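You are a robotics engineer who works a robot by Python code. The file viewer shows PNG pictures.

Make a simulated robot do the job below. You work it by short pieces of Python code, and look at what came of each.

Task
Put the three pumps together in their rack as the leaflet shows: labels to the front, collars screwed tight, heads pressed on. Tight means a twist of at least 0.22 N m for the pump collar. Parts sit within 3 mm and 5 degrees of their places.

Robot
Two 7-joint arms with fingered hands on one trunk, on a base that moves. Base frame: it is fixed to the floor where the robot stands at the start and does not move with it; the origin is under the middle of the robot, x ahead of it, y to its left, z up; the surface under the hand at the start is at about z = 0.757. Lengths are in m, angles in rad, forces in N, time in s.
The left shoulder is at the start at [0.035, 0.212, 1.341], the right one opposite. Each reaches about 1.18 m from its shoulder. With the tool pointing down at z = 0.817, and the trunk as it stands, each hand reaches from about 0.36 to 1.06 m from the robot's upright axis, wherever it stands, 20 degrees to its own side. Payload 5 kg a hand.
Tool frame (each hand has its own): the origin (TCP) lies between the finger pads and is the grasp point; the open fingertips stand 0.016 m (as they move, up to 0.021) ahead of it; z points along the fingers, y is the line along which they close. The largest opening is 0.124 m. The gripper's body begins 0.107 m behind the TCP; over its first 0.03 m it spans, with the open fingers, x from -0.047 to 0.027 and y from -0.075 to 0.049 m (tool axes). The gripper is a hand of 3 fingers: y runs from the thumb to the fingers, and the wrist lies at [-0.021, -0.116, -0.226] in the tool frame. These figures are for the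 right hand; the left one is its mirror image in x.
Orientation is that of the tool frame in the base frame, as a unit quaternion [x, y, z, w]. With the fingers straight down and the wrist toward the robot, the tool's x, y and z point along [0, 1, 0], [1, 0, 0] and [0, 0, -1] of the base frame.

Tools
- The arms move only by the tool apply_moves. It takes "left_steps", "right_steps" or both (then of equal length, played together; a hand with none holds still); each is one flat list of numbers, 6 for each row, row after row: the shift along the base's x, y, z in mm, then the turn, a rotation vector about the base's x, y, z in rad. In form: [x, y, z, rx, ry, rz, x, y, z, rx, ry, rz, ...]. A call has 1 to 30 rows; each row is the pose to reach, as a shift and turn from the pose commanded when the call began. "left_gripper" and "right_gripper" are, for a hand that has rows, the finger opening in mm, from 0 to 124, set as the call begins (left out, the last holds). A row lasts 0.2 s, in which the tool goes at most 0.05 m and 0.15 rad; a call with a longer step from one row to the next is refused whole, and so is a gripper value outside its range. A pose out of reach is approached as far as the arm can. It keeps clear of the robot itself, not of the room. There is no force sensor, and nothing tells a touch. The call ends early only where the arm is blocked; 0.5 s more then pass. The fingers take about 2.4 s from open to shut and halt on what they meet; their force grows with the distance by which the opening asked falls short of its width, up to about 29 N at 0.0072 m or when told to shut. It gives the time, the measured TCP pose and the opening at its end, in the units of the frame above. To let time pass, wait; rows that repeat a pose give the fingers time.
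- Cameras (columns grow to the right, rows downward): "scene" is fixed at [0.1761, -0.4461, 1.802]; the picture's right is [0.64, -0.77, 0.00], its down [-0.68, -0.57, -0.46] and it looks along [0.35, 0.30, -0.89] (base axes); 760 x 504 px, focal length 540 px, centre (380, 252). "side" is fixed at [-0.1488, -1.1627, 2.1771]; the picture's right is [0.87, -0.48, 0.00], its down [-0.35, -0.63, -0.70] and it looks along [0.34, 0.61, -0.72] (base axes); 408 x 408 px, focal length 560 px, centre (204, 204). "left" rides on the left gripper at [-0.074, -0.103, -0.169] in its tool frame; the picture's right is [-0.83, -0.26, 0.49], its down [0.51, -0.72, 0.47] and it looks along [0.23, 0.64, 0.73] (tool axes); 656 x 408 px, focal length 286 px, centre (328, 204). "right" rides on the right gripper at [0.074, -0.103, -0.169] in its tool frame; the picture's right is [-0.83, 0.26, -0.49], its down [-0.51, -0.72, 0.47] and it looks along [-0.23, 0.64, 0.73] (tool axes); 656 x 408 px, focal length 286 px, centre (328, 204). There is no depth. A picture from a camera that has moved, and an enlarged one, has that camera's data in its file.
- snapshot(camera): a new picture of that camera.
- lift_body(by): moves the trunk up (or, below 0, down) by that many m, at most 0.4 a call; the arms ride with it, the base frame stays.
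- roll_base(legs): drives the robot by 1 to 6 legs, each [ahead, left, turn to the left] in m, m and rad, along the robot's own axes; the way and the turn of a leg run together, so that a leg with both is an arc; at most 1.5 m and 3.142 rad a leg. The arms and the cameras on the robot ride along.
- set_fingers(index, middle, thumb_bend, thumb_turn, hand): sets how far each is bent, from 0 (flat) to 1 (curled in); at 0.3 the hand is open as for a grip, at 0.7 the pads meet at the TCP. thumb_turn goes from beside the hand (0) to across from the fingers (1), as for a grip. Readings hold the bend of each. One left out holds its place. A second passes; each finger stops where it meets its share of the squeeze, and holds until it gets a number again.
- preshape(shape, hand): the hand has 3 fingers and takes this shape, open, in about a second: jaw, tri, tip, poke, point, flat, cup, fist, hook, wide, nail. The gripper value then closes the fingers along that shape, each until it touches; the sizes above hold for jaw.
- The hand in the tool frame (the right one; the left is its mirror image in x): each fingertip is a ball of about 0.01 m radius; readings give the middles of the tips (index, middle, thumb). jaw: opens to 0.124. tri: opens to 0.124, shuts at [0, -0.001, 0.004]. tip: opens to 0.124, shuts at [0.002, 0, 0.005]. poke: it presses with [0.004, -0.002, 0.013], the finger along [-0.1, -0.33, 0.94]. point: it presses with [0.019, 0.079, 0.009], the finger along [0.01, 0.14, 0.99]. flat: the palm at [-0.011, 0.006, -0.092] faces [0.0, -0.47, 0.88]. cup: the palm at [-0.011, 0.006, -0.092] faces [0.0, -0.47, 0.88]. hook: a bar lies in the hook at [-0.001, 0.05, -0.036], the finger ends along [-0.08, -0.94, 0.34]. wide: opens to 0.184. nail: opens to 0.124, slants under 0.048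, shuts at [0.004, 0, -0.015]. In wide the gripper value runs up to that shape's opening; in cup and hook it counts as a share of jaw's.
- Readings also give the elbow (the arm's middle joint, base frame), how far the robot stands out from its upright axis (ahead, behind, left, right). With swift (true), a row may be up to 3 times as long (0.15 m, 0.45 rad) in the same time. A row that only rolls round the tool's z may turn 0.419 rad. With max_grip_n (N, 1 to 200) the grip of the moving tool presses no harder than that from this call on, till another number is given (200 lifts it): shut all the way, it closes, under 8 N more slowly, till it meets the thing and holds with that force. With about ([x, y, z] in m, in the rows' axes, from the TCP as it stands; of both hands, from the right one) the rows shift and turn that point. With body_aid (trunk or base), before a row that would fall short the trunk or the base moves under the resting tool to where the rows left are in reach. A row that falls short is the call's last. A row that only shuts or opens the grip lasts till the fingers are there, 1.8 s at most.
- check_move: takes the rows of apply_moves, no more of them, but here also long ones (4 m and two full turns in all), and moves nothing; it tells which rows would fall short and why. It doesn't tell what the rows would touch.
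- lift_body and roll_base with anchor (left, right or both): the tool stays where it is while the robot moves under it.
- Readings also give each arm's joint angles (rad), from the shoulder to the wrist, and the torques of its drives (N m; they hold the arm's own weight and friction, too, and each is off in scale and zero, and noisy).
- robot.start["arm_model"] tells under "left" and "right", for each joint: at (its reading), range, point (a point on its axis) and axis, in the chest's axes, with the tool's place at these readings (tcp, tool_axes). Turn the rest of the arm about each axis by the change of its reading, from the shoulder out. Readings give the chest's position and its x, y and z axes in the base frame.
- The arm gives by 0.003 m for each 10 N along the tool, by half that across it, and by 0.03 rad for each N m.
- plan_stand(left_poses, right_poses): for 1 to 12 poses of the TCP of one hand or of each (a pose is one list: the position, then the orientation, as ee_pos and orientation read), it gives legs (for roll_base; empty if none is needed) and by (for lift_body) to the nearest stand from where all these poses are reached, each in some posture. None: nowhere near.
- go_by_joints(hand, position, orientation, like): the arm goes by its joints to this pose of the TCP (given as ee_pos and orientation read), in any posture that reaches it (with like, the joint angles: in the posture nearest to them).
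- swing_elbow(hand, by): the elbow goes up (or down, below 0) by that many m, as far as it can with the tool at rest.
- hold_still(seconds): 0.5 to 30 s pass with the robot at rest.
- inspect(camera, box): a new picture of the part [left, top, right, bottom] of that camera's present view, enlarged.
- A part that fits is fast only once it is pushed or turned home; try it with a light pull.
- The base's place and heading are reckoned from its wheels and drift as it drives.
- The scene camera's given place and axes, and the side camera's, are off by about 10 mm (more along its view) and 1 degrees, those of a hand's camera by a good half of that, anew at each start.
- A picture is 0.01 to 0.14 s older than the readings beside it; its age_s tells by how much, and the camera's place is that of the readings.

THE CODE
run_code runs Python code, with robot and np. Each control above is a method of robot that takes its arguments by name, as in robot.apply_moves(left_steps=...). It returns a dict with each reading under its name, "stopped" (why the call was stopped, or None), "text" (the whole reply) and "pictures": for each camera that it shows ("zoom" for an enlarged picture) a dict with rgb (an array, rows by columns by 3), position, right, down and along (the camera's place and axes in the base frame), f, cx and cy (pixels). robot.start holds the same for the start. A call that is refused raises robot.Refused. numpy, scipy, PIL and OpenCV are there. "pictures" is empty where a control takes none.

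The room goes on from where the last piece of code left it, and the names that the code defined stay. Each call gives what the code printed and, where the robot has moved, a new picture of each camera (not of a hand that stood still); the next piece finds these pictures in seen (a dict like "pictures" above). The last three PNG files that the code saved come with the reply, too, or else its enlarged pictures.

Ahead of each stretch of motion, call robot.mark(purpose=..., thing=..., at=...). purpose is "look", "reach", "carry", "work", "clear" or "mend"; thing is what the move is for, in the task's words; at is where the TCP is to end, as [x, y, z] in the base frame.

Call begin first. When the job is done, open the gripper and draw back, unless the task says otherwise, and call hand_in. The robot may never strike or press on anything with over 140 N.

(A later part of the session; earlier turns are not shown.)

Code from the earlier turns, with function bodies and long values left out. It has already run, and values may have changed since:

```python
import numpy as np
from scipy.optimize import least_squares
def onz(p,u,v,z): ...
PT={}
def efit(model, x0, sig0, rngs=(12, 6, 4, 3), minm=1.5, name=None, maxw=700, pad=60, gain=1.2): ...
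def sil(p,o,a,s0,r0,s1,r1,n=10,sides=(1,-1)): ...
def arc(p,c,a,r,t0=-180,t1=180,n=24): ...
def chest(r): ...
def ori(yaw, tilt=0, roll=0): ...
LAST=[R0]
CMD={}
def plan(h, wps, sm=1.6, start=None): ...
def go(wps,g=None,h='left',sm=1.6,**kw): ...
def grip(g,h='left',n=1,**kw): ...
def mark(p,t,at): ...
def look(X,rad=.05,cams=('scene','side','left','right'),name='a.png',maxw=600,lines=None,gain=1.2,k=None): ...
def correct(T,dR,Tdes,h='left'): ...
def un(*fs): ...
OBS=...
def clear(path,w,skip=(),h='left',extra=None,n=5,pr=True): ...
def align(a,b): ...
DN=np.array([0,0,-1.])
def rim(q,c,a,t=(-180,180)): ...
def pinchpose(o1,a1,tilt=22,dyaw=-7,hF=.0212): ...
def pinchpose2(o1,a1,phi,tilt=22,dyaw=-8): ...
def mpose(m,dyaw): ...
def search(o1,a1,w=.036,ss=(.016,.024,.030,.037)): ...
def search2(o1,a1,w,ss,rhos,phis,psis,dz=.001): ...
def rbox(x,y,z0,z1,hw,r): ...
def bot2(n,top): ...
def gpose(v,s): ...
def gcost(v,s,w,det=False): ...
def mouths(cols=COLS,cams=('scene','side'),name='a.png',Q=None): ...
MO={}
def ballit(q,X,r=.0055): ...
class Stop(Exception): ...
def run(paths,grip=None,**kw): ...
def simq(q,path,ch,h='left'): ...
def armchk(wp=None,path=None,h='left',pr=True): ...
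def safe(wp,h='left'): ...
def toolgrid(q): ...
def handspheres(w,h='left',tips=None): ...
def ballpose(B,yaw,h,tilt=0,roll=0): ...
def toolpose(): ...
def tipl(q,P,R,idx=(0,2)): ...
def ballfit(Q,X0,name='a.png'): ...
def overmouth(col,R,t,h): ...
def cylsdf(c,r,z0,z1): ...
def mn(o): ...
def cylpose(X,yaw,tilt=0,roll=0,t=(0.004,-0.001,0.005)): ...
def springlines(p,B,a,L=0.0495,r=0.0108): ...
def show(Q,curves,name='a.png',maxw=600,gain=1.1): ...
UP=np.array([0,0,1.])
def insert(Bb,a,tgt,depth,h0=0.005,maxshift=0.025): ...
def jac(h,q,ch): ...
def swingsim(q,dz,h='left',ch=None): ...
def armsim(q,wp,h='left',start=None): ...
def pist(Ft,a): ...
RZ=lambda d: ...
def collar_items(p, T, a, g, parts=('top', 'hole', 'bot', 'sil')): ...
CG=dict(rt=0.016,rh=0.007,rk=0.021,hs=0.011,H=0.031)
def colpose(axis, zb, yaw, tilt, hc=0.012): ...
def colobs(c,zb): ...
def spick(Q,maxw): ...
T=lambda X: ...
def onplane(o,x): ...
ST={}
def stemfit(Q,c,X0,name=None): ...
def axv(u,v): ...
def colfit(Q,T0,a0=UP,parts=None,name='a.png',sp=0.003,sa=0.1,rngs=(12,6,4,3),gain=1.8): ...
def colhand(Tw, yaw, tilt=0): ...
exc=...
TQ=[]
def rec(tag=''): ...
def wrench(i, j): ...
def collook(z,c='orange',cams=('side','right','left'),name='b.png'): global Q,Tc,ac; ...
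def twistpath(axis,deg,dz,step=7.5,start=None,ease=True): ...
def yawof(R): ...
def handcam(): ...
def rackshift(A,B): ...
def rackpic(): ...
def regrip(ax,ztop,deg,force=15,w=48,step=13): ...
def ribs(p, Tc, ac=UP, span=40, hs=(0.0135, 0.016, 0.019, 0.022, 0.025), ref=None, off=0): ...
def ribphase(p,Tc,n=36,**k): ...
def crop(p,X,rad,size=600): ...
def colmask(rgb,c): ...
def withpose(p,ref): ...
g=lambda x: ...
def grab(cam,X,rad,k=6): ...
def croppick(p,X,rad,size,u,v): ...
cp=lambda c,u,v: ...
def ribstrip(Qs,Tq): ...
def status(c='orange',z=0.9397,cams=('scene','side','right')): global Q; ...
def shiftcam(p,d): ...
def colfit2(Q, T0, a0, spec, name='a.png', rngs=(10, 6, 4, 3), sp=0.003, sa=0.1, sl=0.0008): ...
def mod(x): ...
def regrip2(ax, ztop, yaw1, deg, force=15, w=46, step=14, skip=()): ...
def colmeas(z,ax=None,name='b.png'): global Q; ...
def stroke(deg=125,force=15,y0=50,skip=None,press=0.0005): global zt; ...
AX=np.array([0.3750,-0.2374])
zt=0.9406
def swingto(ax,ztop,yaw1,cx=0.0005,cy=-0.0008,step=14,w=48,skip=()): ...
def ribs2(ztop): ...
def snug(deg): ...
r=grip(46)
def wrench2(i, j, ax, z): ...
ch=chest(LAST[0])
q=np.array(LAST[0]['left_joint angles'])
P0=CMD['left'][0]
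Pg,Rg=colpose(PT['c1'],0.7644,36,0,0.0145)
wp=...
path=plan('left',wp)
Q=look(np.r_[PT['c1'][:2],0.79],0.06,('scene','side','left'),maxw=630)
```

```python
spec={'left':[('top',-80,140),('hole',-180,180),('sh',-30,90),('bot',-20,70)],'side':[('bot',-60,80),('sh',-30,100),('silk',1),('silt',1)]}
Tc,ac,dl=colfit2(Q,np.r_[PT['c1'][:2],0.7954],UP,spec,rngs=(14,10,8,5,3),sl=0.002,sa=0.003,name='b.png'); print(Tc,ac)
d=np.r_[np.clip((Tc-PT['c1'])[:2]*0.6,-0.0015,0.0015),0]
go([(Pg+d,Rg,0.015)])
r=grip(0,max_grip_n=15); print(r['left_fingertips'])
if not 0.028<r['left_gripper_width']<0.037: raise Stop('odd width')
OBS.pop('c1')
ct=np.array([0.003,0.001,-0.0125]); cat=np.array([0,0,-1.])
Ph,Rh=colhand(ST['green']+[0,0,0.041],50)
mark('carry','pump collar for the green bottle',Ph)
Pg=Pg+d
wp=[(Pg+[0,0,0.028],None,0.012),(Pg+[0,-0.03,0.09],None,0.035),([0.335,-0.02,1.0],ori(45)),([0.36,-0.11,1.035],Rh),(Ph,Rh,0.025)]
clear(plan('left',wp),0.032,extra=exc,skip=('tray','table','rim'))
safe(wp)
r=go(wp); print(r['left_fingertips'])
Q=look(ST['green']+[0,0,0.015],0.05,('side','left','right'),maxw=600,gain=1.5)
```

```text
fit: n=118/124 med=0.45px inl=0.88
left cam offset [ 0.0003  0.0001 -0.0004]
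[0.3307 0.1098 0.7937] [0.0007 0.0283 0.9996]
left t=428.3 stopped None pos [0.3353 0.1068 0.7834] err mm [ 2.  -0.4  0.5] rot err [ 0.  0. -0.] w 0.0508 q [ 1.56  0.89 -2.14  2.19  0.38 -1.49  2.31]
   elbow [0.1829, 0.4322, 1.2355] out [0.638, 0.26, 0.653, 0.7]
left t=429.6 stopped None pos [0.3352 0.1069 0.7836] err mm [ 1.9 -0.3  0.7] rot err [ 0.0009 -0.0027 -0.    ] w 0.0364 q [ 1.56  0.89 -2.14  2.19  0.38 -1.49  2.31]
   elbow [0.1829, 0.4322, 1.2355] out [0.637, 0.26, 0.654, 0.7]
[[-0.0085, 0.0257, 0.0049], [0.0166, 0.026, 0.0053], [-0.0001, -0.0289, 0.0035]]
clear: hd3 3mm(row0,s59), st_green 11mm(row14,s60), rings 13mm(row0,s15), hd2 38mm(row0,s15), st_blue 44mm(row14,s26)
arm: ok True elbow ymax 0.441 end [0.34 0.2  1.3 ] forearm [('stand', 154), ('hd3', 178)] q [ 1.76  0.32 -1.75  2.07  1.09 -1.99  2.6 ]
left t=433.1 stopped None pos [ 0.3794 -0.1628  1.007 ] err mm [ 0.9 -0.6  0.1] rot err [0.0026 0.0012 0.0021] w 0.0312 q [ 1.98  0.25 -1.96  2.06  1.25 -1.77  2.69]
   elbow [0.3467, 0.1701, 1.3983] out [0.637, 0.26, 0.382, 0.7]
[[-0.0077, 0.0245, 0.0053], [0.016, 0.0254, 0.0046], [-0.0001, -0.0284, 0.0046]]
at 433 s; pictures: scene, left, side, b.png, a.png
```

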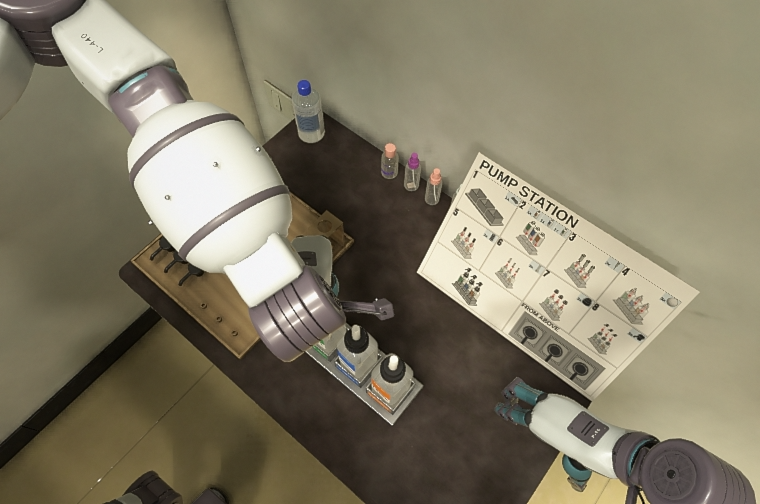

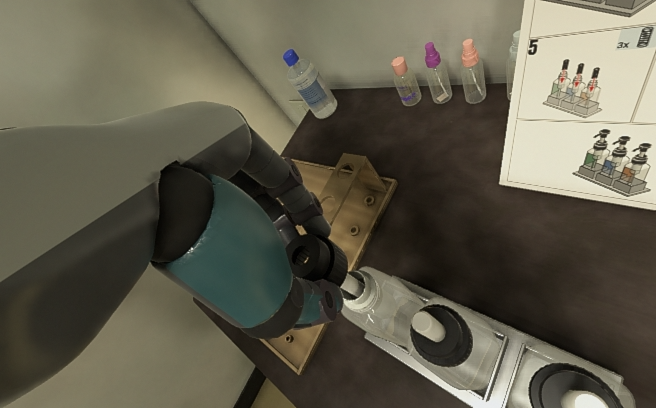

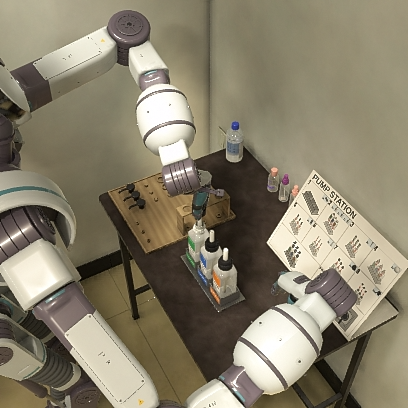

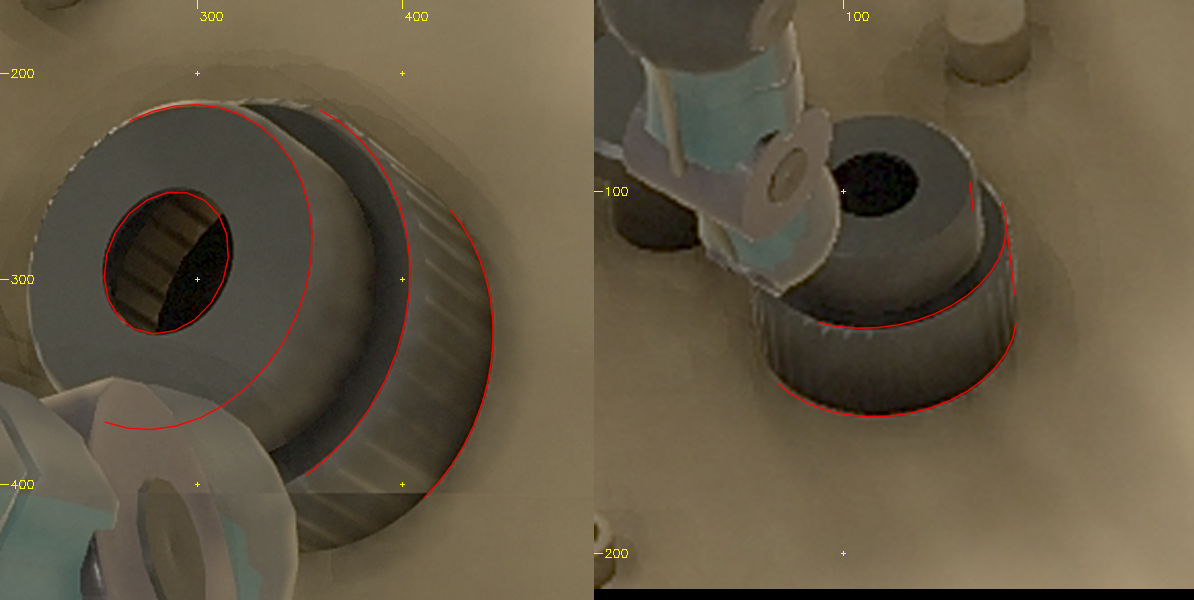

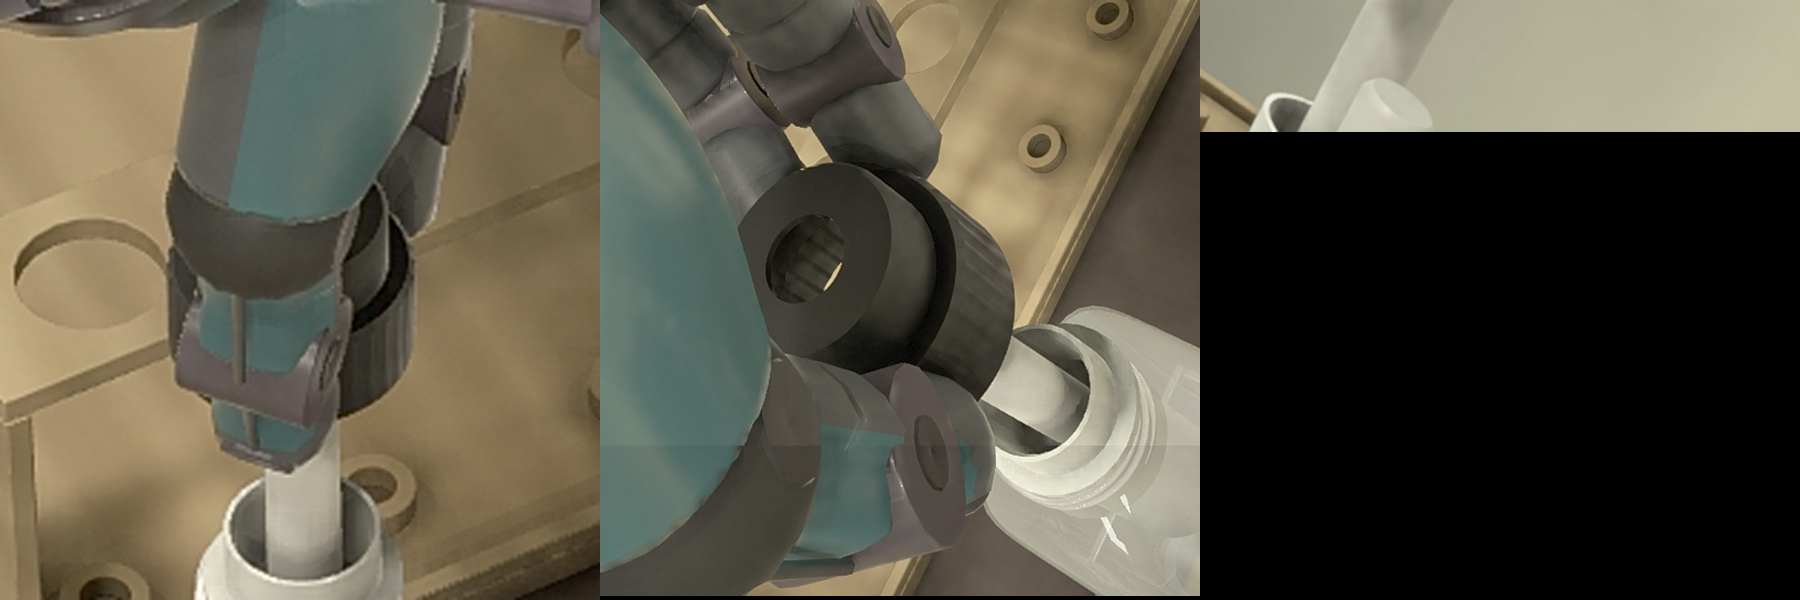

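```python
Pt,Rt=toolpose()
spec={'left':[('top',-80,140),('hole',-180,180),('sh',-30,90),('bot',-20,50)],'side':[('bot',25,80),('sh',30,100),('silk',1),('silt',1)]}
Tc,ac,dl=colfit2(Q,Pt+Rt@ct,UP,spec,rngs=(16,12,8,5,3),sl=0.0012,sp=0.0015)
print(Tc,ac,'in tool',Rt.T@(Tc+dl-Pt),Rt.T@ac)
Qs=look(ST['green']-[0,0,0.03],0.04,('side','left','right'),name=None)
def mod(x):
    it=[]
    Mo=x[:3]; top=np.r_[x[3:5],0.9787]; a=(Mo-top)/np.linalg.norm(Mo-top); L=np.linalg.norm(Mo-top)
    it+=sil(Qs['side'],top,a,0.022,0.0065,0.042,0.0065,10)
    it+=sil(Qs['right'],top,a,0.003,0.0065,0.018,0.0065,10)
    it+=rim(Qs['side'],Mo,DN)
    it+=rim(Qs['left'],Mo+dl,DN)
    return it
x=efit(mod,np.r_[MO['green'],ST['green'][:2]],[.002]*5,rngs=(8,5,3),name='b.png',maxw=600); print(x,MO['green'],ST['green'])
```

```text
fit: n=121/124 med=0.39px inl=0.84
left cam offset [-0.0007  0.0024  0.0004]
[ 0.3751 -0.1604  1.0177] [0.0155 0.0193 0.9997] in tool [ 0.0055  0.0007 -0.0112] [ 0.0026  0.0256 -0.9997]
 fit: n=115/160 med=0.28px inl=0.91
[ 0.3759 -0.1622  0.9399  0.378  -0.1604] [ 0.3755 -0.1605  0.9382] [ 0.3769 -0.1596  0.9784]
at 433 s; pictures: a.png, b.png
```

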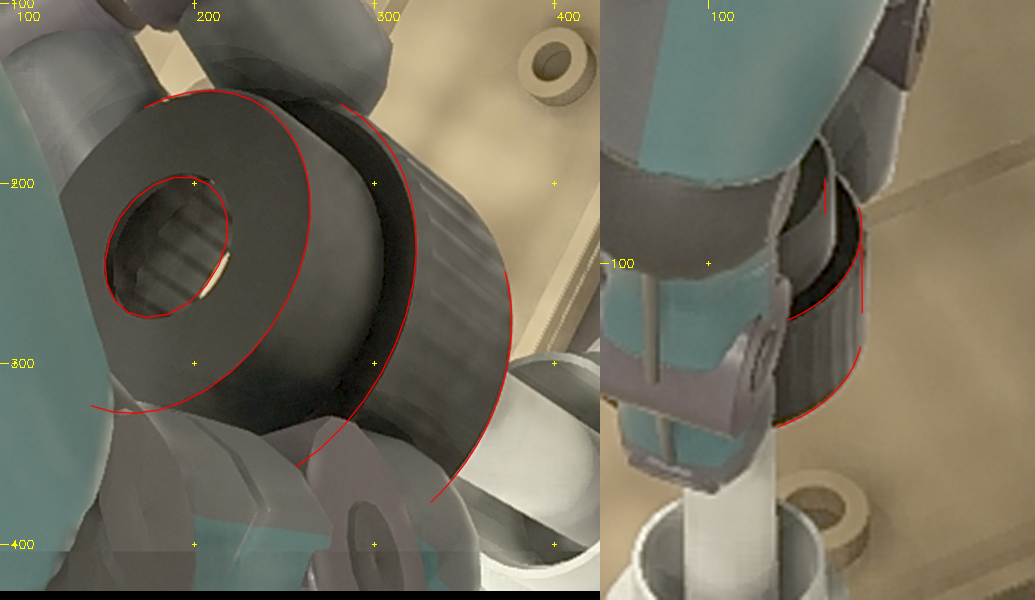

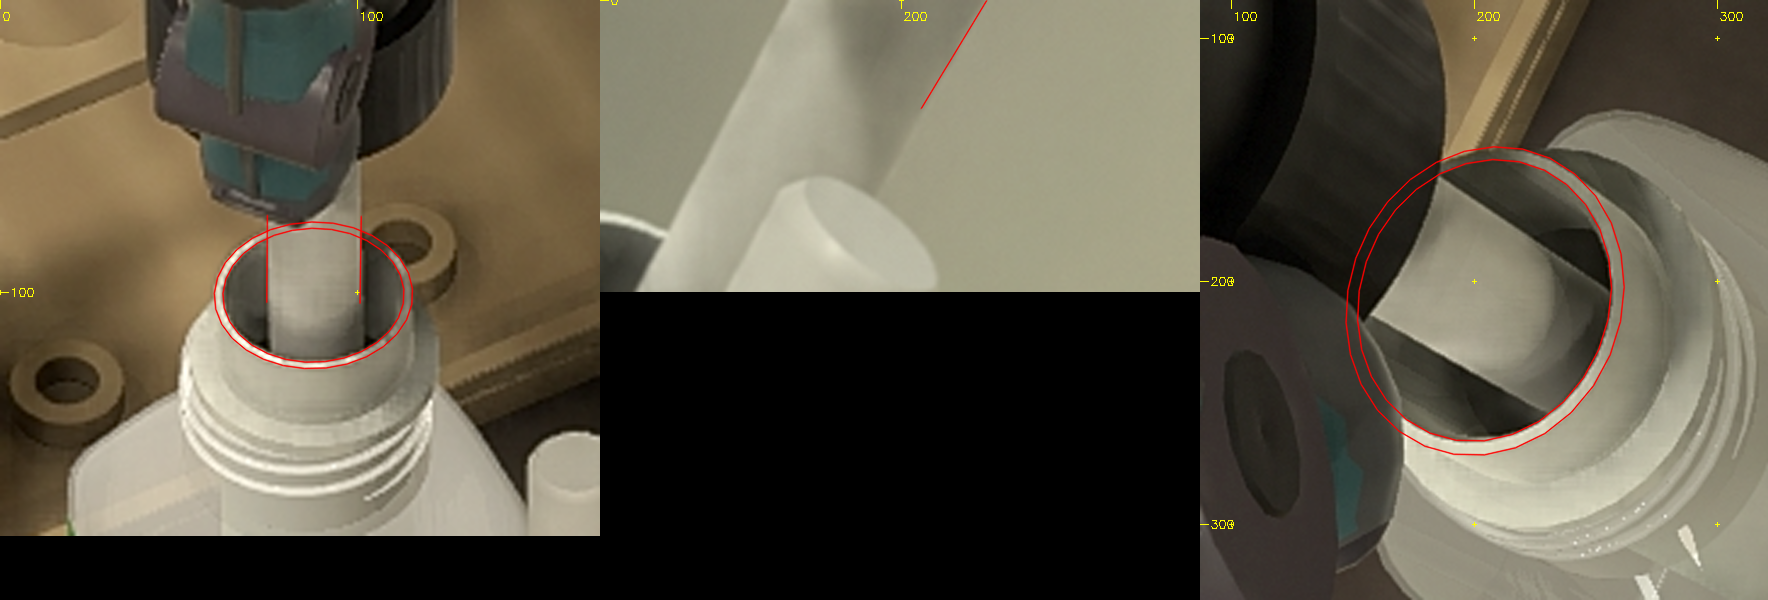

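```python
ST['green']=np.array([0.3772,-0.1598,0.9787])
Tc=np.array([0.3757,-0.1603,1.0179]); dR=align(axv(0.012,0.012),UP)
Pn,Rn=correct(Tc,dR,np.r_[ST['green'][:2],0.9838])
go([(Pn+[0,0,0.022],Rn,0.008),(Pn,Rn,0.01)])
Q=look(ST['green']+[0,0,-0.005],0.04,('side','left','right'),name=None)
spec={'left':[('top',-80,140),('sh',-30,90),('bot',-20,50)],'side':[('bot',25,80),('sh',30,100),('silk',1),('silt',1)],'right':[('bot',20,85),('silk',1)]}
Tc,ac,dl=colfit2(Q,np.r_[ST['green'][:2],0.9838],UP,spec,rngs=(14,10,8,5,3),sl=0.003,name='b.png'); print(Tc,ac)
Ql=look(Tc,0.022,('left',),name=None,k=6); pl=Ql['left']; x=Tc+dl
show(Ql,[arc(pl,x,ac,CG['rt'],-180,180,80)[0][1],arc(pl,x,ac,CG['rh'],-180,180,50)[0][1],arc(pl,x-[0,0,Tc[2]-0.9787],UP,0.0056,-180,180,50)[0][1]],'a.png',800,2.5)
```

```text
left t=434.7 stopped None pos [ 0.3816 -0.1621  0.972 ] err mm [ 1.4 -0.5 -0.8] rot err [-0.0028  0.0023  0.0002] w 0.0312 q [ 1.95  0.23 -2.01  2.04  1.2  -1.75  2.71]
   elbow [0.3461, 0.1622, 1.379] out [0.638, 0.26, 0.375, 0.7]
 fit: n=122/130 med=0.52px inl=0.79
left cam offset [-0.0009  0.0009  0.0005]
[ 0.3788 -0.1583  0.9832] [-0.0019  0.0149  0.9999]
at 435 s; pictures: scene, left, side, b.png, a.png
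```

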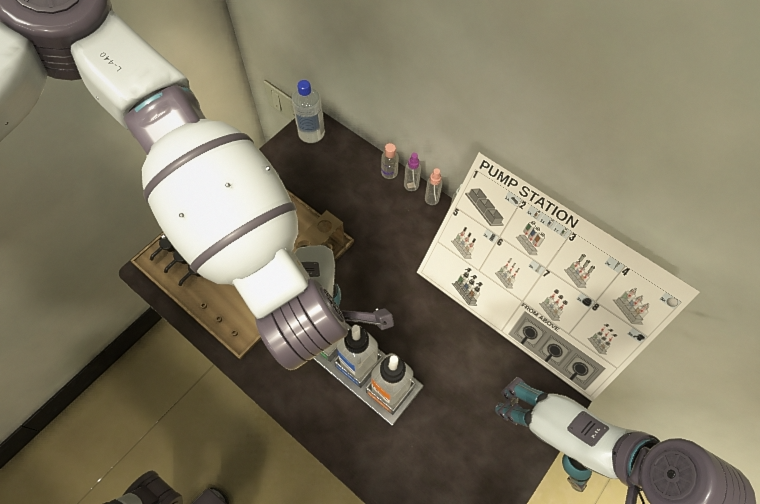

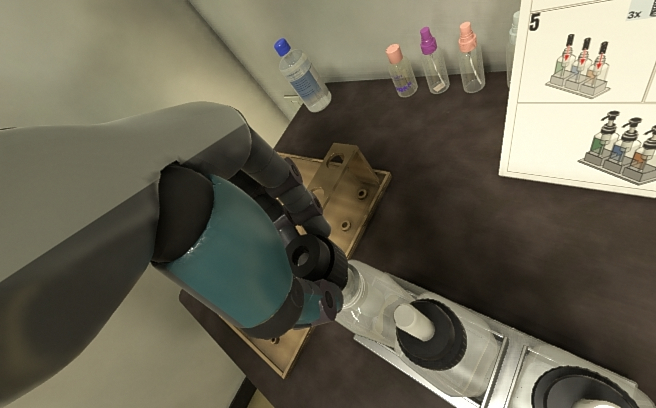

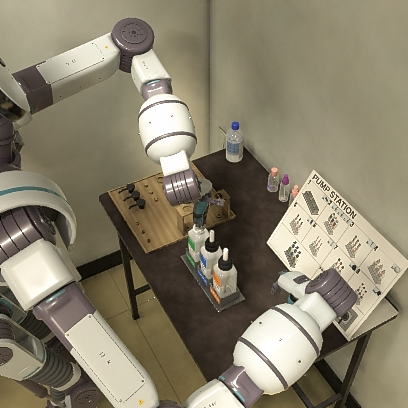

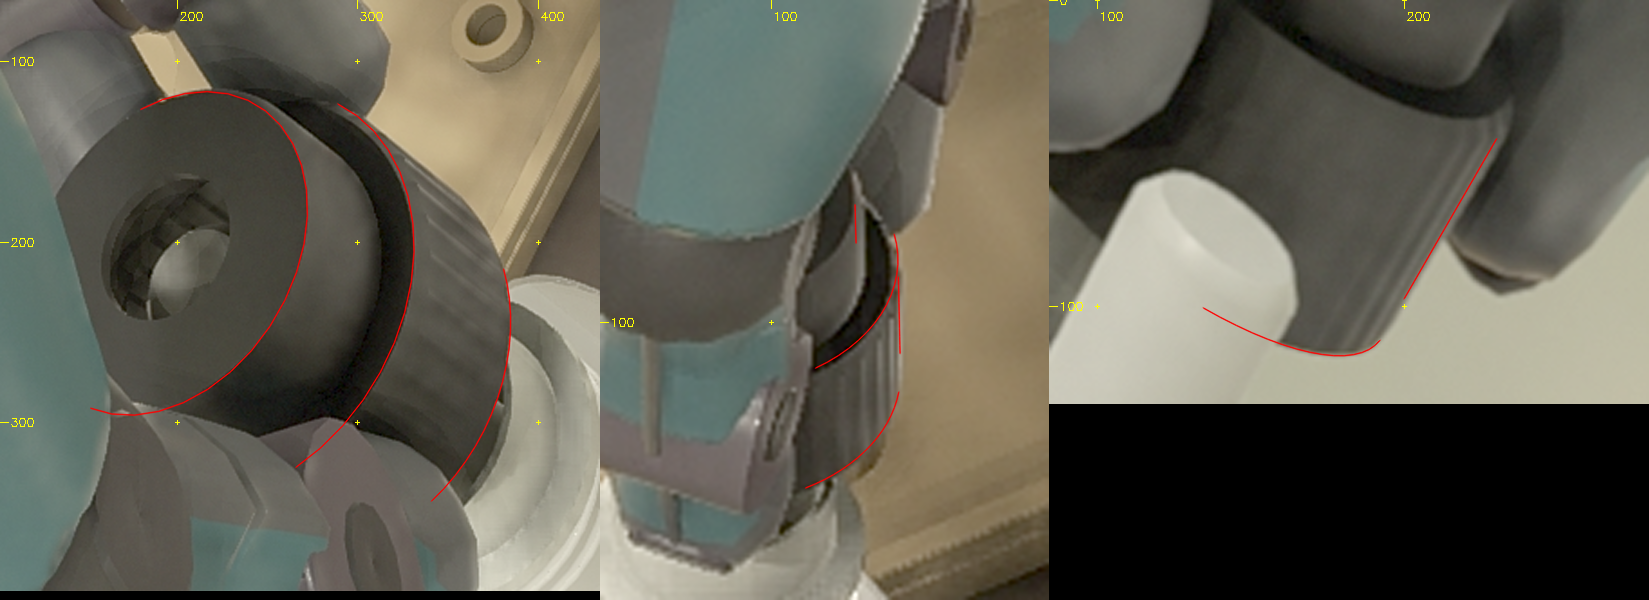

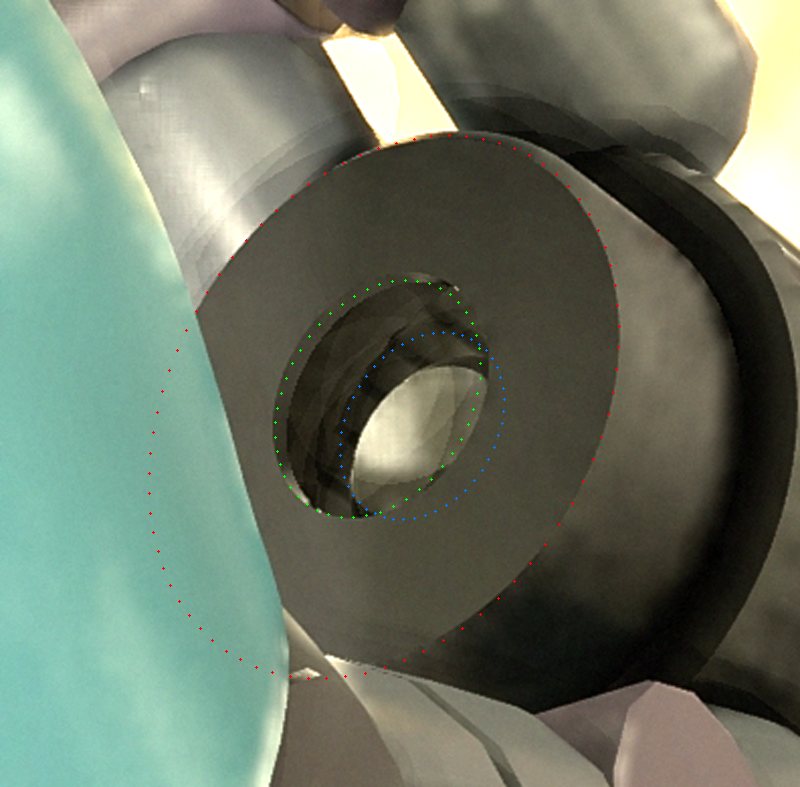

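```python
pk=spick(Ql,800); zs=x[2]-(Tc[2]-0.9787)
pts=np.array([onz(*pk('left',u,v),zs) for u,v in [(445,366),(487,378),(400,377),(368,410),(353,455),(352,490),(360,514)]])
f=least_squares(lambda c:np.linalg.norm(pts[:,:2]-c,axis=1)-0.0058,x[:2]); off=f.x-x[:2]; print(off,f.fun)
off=0.5*(off+(ST['green']-Tc)[:2]); print(off)
assert np.linalg.norm(off)<0.0035
dR=align(axv(0,0.008),UP)
Tn=Tc+np.r_[off,0]
P1,R1=correct(Tc,dR,Tn)
dn=np.r_[np.array([0.3758,-0.1592])-Tn[:2],0]
go([(P1,R1,0.002),(P1-[0,0,0.009],R1,0.005),(P1+dn+[0,0,0.951-Tn[2]],R1,0.007)]); rec('free')
Q=look([0.3758,-0.1592,0.94],0.045,('side','left','right'),maxw=600,gain=1.5)
spec={'left':[('top',-80,140),('sh',-30,90),('bot',-20,50)],'side':[('bot',25,80),('sh',30,100),('silk',1),('silt',1)]}
Tc,ac,dl=colfit2(Q,np.r_[0.3758,-0.1592,0.951],UP,spec,rngs=(14,10,8,5,3),sl=0.002,name='b.png'); print(Tc,ac,LAST[0]['left_joint torques'])
```

```text
[-0.0013 -0.002 ] [-0.0003 -0.0004  0.0003  0.0003 -0.0001 -0.0002 -0.0004]
[-0.0015 -0.0017]
left t=436.6 stopped None pos [ 0.3789 -0.1625  0.9402] err mm [ 1.8 -0.1 -0.3] rot err [ 0.0045  0.0031 -0.0022] w 0.0312 q [ 1.9   0.21 -2.04  2.02  1.15 -1.75  2.73]
   elbow [0.3503, 0.1509, 1.3552] out [0.637, 0.26, 0.366, 0.7]
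 fit: n=100/104 med=0.65px inl=0.75
left cam offset [0.004  0.0014 0.0044]
[ 0.37   -0.1595  0.9471] [-0.0018  0.0043  1.    ] [39.08, 3.07, 12.43, 3.71, -1.17, -1.17, -0.04]
at 437 s; pictures: scene, left, side, a.png, b.png
```

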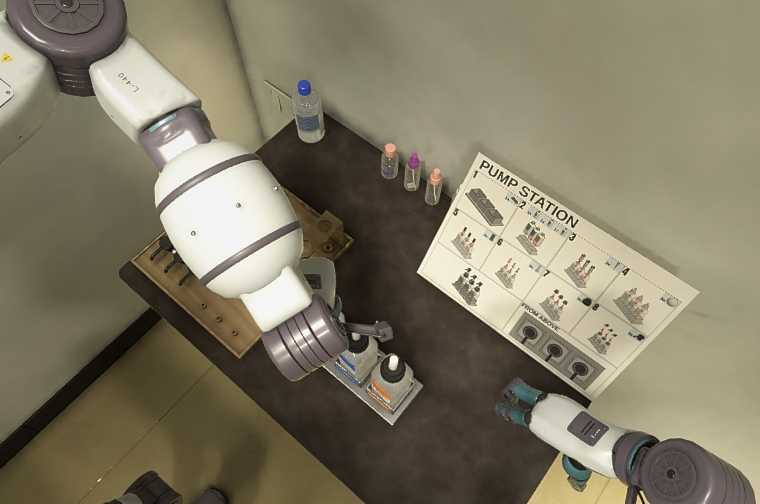

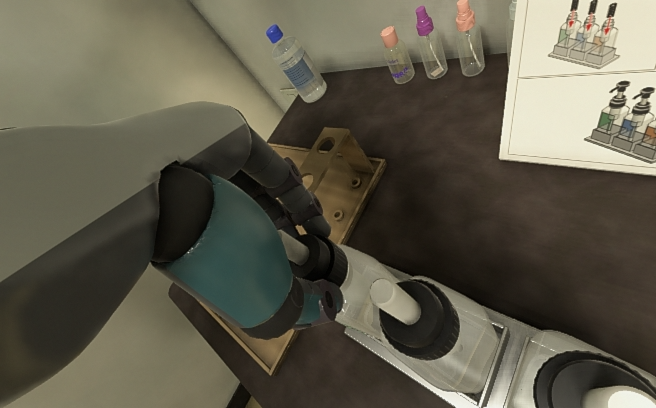

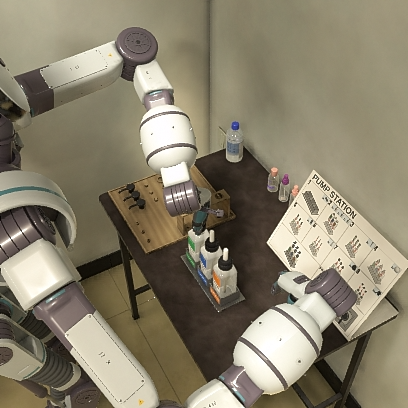

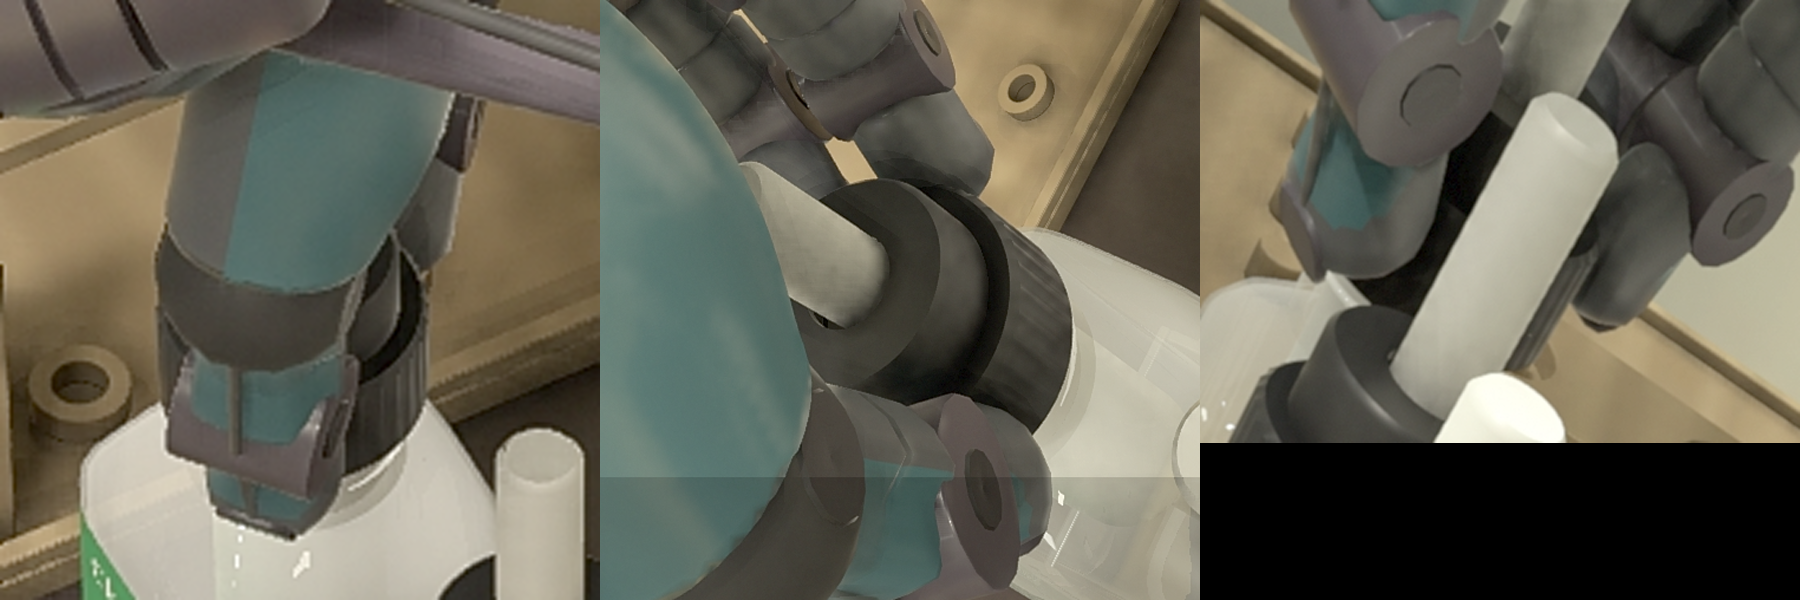

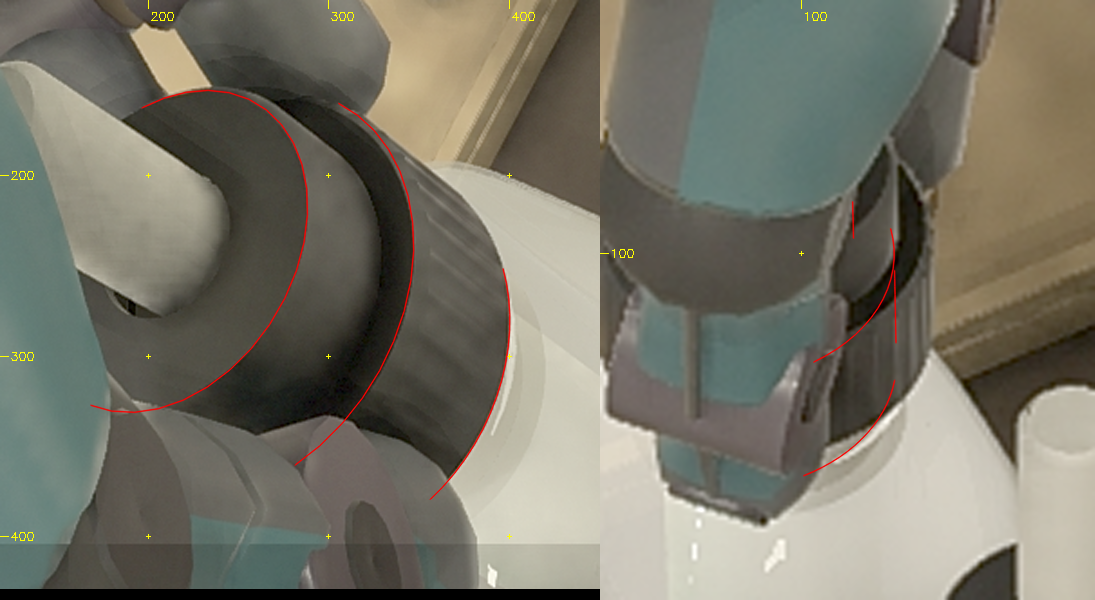

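```python
AX=np.array([0.3756,-0.1592]); SK=('st_green','h_green','green')
mark('work','green pump collar',CMD['left'][0]-[0,0,0.012])
P,R=CMD['left']; st=(P-[0,0,0.0036],R)
path=[(P-[0,0,0.002],R),st]+twistpath(AX,-125,-0.0012,step=8,start=st)
o=clear(path,0.032,skip=SK)
if o[0][0]<0.003 or not armchk(path=path): raise Stop('tight')
r=run({'left':path}); rec('g1'); print(r['left_joint torques'],r['left_fingertips'])
colmeas(0.9475)
```

```text
clear: st_blue 13mm(row17,s8), blue 14mm(row17,s4), col_blue 16mm(row17,s4), h_blue 17mm(row17,s4), col_orange 87mm(row18,s20)
arm: ok True elbow ymax 0.269 end [0.3  0.24 1.5 ] forearm [('st_blue', 135), ('st_orange', 147)] q [ 2.25  0.39 -2.54  2.07  0.34 -0.12  1.38]
left t=440.8 stopped None pos [ 0.3712 -0.1593  0.9359] err mm [-0.9 -0.7  0.2] rot err [ 0.0028 -0.003   0.0011] w 0.031 q [ 2.2   0.45 -2.46  2.07  0.79 -0.17  0.88]
   elbow [0.2944, 0.2724, 1.4714] out [0.637, 0.26, 0.489, 0.701]
[38.04, 0.02, 10.04, 0.66, -0.45, 0.87, -0.03] [[-0.008, 0.0252, 0.0047], [0.016, 0.0254, 0.0046], [-0.0001, -0.0284, 0.0046]]
 fit: n=154/160 med=0.37px inl=0.85
left cam offset [-0.0019  0.0018  0.0038]
collar top [ 0.3749 -0.1591  0.948 ] [-0.0188 -0.0098  0.9998]
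at 441 s; pictures: scene, left, side, b.png
```

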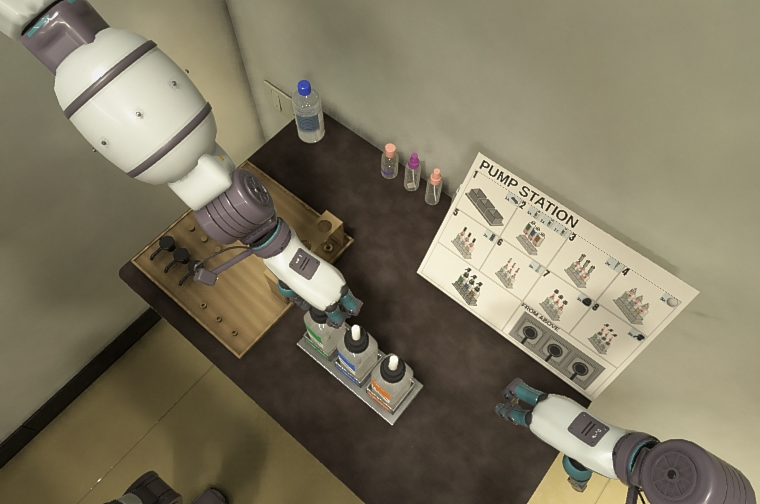

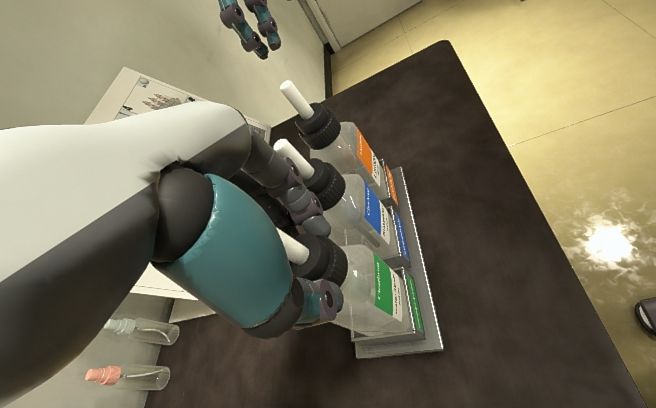

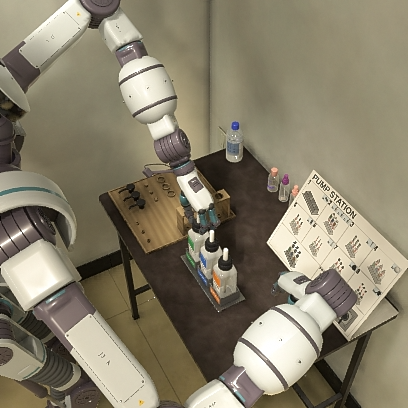

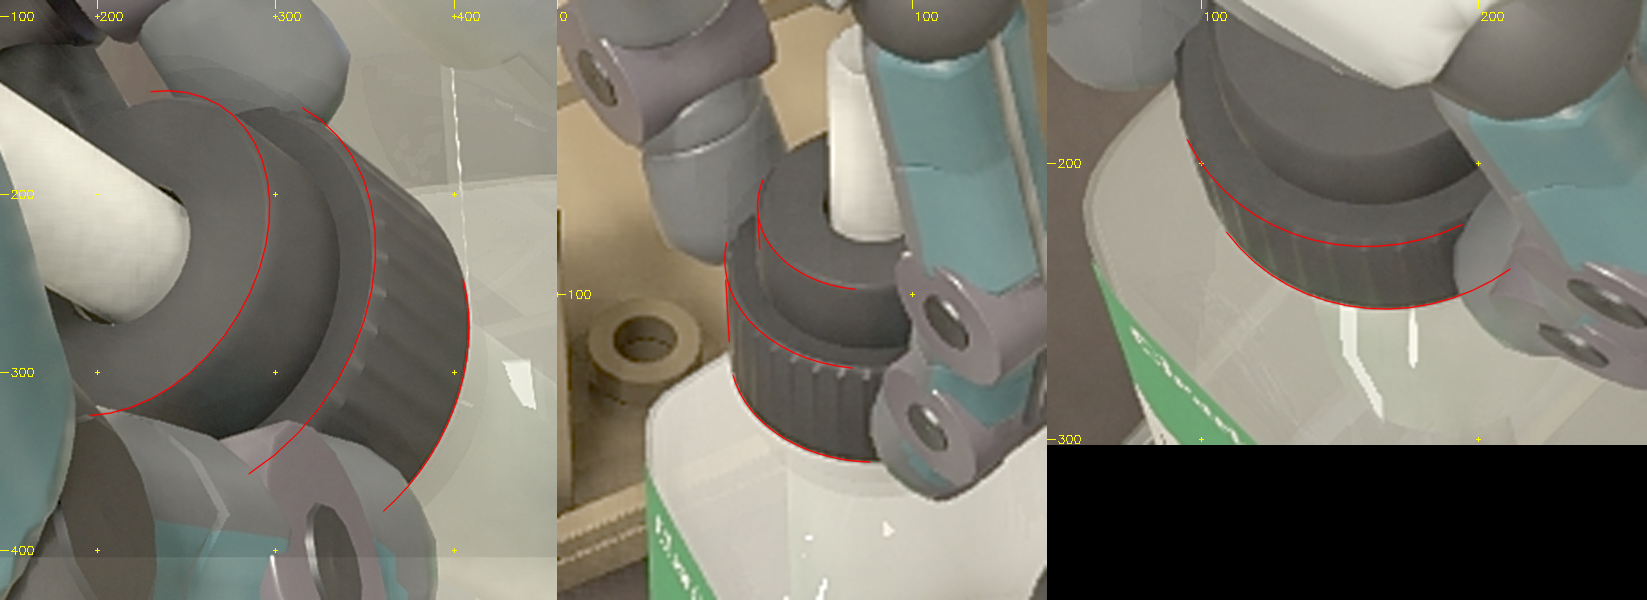

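```python
AX=np.array([0.3755,-0.1591]); zt=0.9477
for i in range(2):
    r=stroke(133,y0=55,skip=SK,press=0.001)
    if abs(r['left_fingertips'][2][0])>0.003: break
print(zt); colmeas(zt)
```

```text
clear: st_blue 10mm(row0,s8), blue 10mm(row0,s4), col_blue 12mm(row0,s4)
left t=442.1 stopped None pos [ 0.373  -0.1597  0.9361] err mm [ 0.9 -1.1  0.4] rot err [ 0.0028 -0.003   0.0051] w 0.0459 q [ 2.2   0.45 -2.47  2.07  0.79 -0.17  0.88]
   elbow [0.2963, 0.2686, 1.4734] out [0.637, 0.26, 0.489, 0.7]
left t=444.8 stopped None pos [ 0.379  -0.1618  0.9346] err mm [ 0.6 -1.6 -0.3] rot err [-0.0051  0.0037 -0.0004] w 0.0458 q [ 1.77  0.26 -1.92  1.99  1.11 -1.86  2.73]
   elbow [0.3443, 0.1753, 1.3012] out [0.637, 0.26, 0.384, 0.7]
left t=446.1 stopped None pos [ 0.3791 -0.1621  0.935 ] err mm [ 0.7 -1.9  0.1] rot err [-0.0051  0.0037 -0.0029] w 0.0336 q [ 1.77  0.26 -1.92  1.99  1.11 -1.86  2.73]
   elbow [0.3449, 0.1745, 1.3001] out [0.637, 0.26, 0.384, 0.7]
[[-0.009, 0.0244, 0.005], [0.0151, 0.0259, 0.0036], [-0.001, -0.0278, 0.0036]]
left t=450.2 stopped None pos [ 0.3734 -0.1607  0.9325] err mm [ 0.7 -0.2  0.1] rot err [ 0.0022 -0.0018 -0.0012] w 0.0328 q [ 2.22  0.39 -2.5   2.04  0.98 -0.11  0.69]
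   elbow [0.3004, 0.2498, 1.4896] out [0.637, 0.26, 0.464, 0.701]
  J [38.18, 1.1, 10.3, 1.16, -0.41, 0.81, -0.02] [[-0.0086, 0.0246, 0.005], [0.0151, 0.0259, 0.0036], [0.0012, -0.0277, 0.0024]]
clear: blue 6mm(row0,s4), st_blue 7mm(row0,s8), col_blue 8mm(row0,s4)
left t=451.4 stopped None pos [ 0.3738 -0.1599  0.9327] err mm [1.1 0.6 0.3] rot err [ 0.0044 -0.0036 -0.0012] w 0.0464 q [ 2.22  0.39 -2.51  2.04  0.98 -0.11  0.69]
   elbow [0.302, 0.2493, 1.4886] out [0.637, 0.26, 0.464, 0.7]
left t=454.1 stopped None pos [ 0.3793 -0.1594  0.9336] err mm [0.9 0.8 0.2] rot err [-0.0038  0.0012 -0.0004] w 0.0461 q [ 1.76  0.27 -1.92  1.99  1.1  -1.86  2.73]
   elbow [0.344, 0.1752, 1.2981] out [0.637, 0.26, 0.385, 0.7]
left t=455.2 stopped None pos [ 0.3792 -0.1594  0.9335] err mm [0.8 0.8 0.1] rot err [-0.0026  0.005  -0.0029] w 0.0345 q [ 1.76  0.27 -1.92  1.99  1.1  -1.86  2.73]
   elbow [0.3433, 0.1756, 1.298] out [0.637, 0.26, 0.384, 0.7]
[[-0.0097, 0.0264, 0.0049], [0.0159, 0.0271, 0.0048], [0.0008, -0.0283, 0.0037]]
left t=459.2 stopped None pos [ 0.373  -0.1602  0.9316] err mm [0.3 0.3 0.7] rot err [-0.0002  0.002  -0.0031] w 0.0331 q [ 2.22  0.4  -2.5   2.04  0.98 -0.11  0.68]
   elbow [0.3001, 0.2506, 1.4831] out [0.637, 0.26, 0.466, 0.701]
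  J [36.69, -0.4, 9.74, 1.1, -0.42, 1.06, -0.07] [[-0.008, 0.0254, 0.0056], [0.0151, 0.0264, 0.0049], [0.0008, -0.0283, 0.0037]]
0.9447444444444444
 fit: n=153/160 med=0.36px inl=0.86
left cam offset [-0.0021  0.0016  0.0013]
collar top [ 0.3759 -0.1605  0.9449] [-0.0073 -0.0242  0.9997]
at 459 s; pictures: scene, left, side, b.png
```

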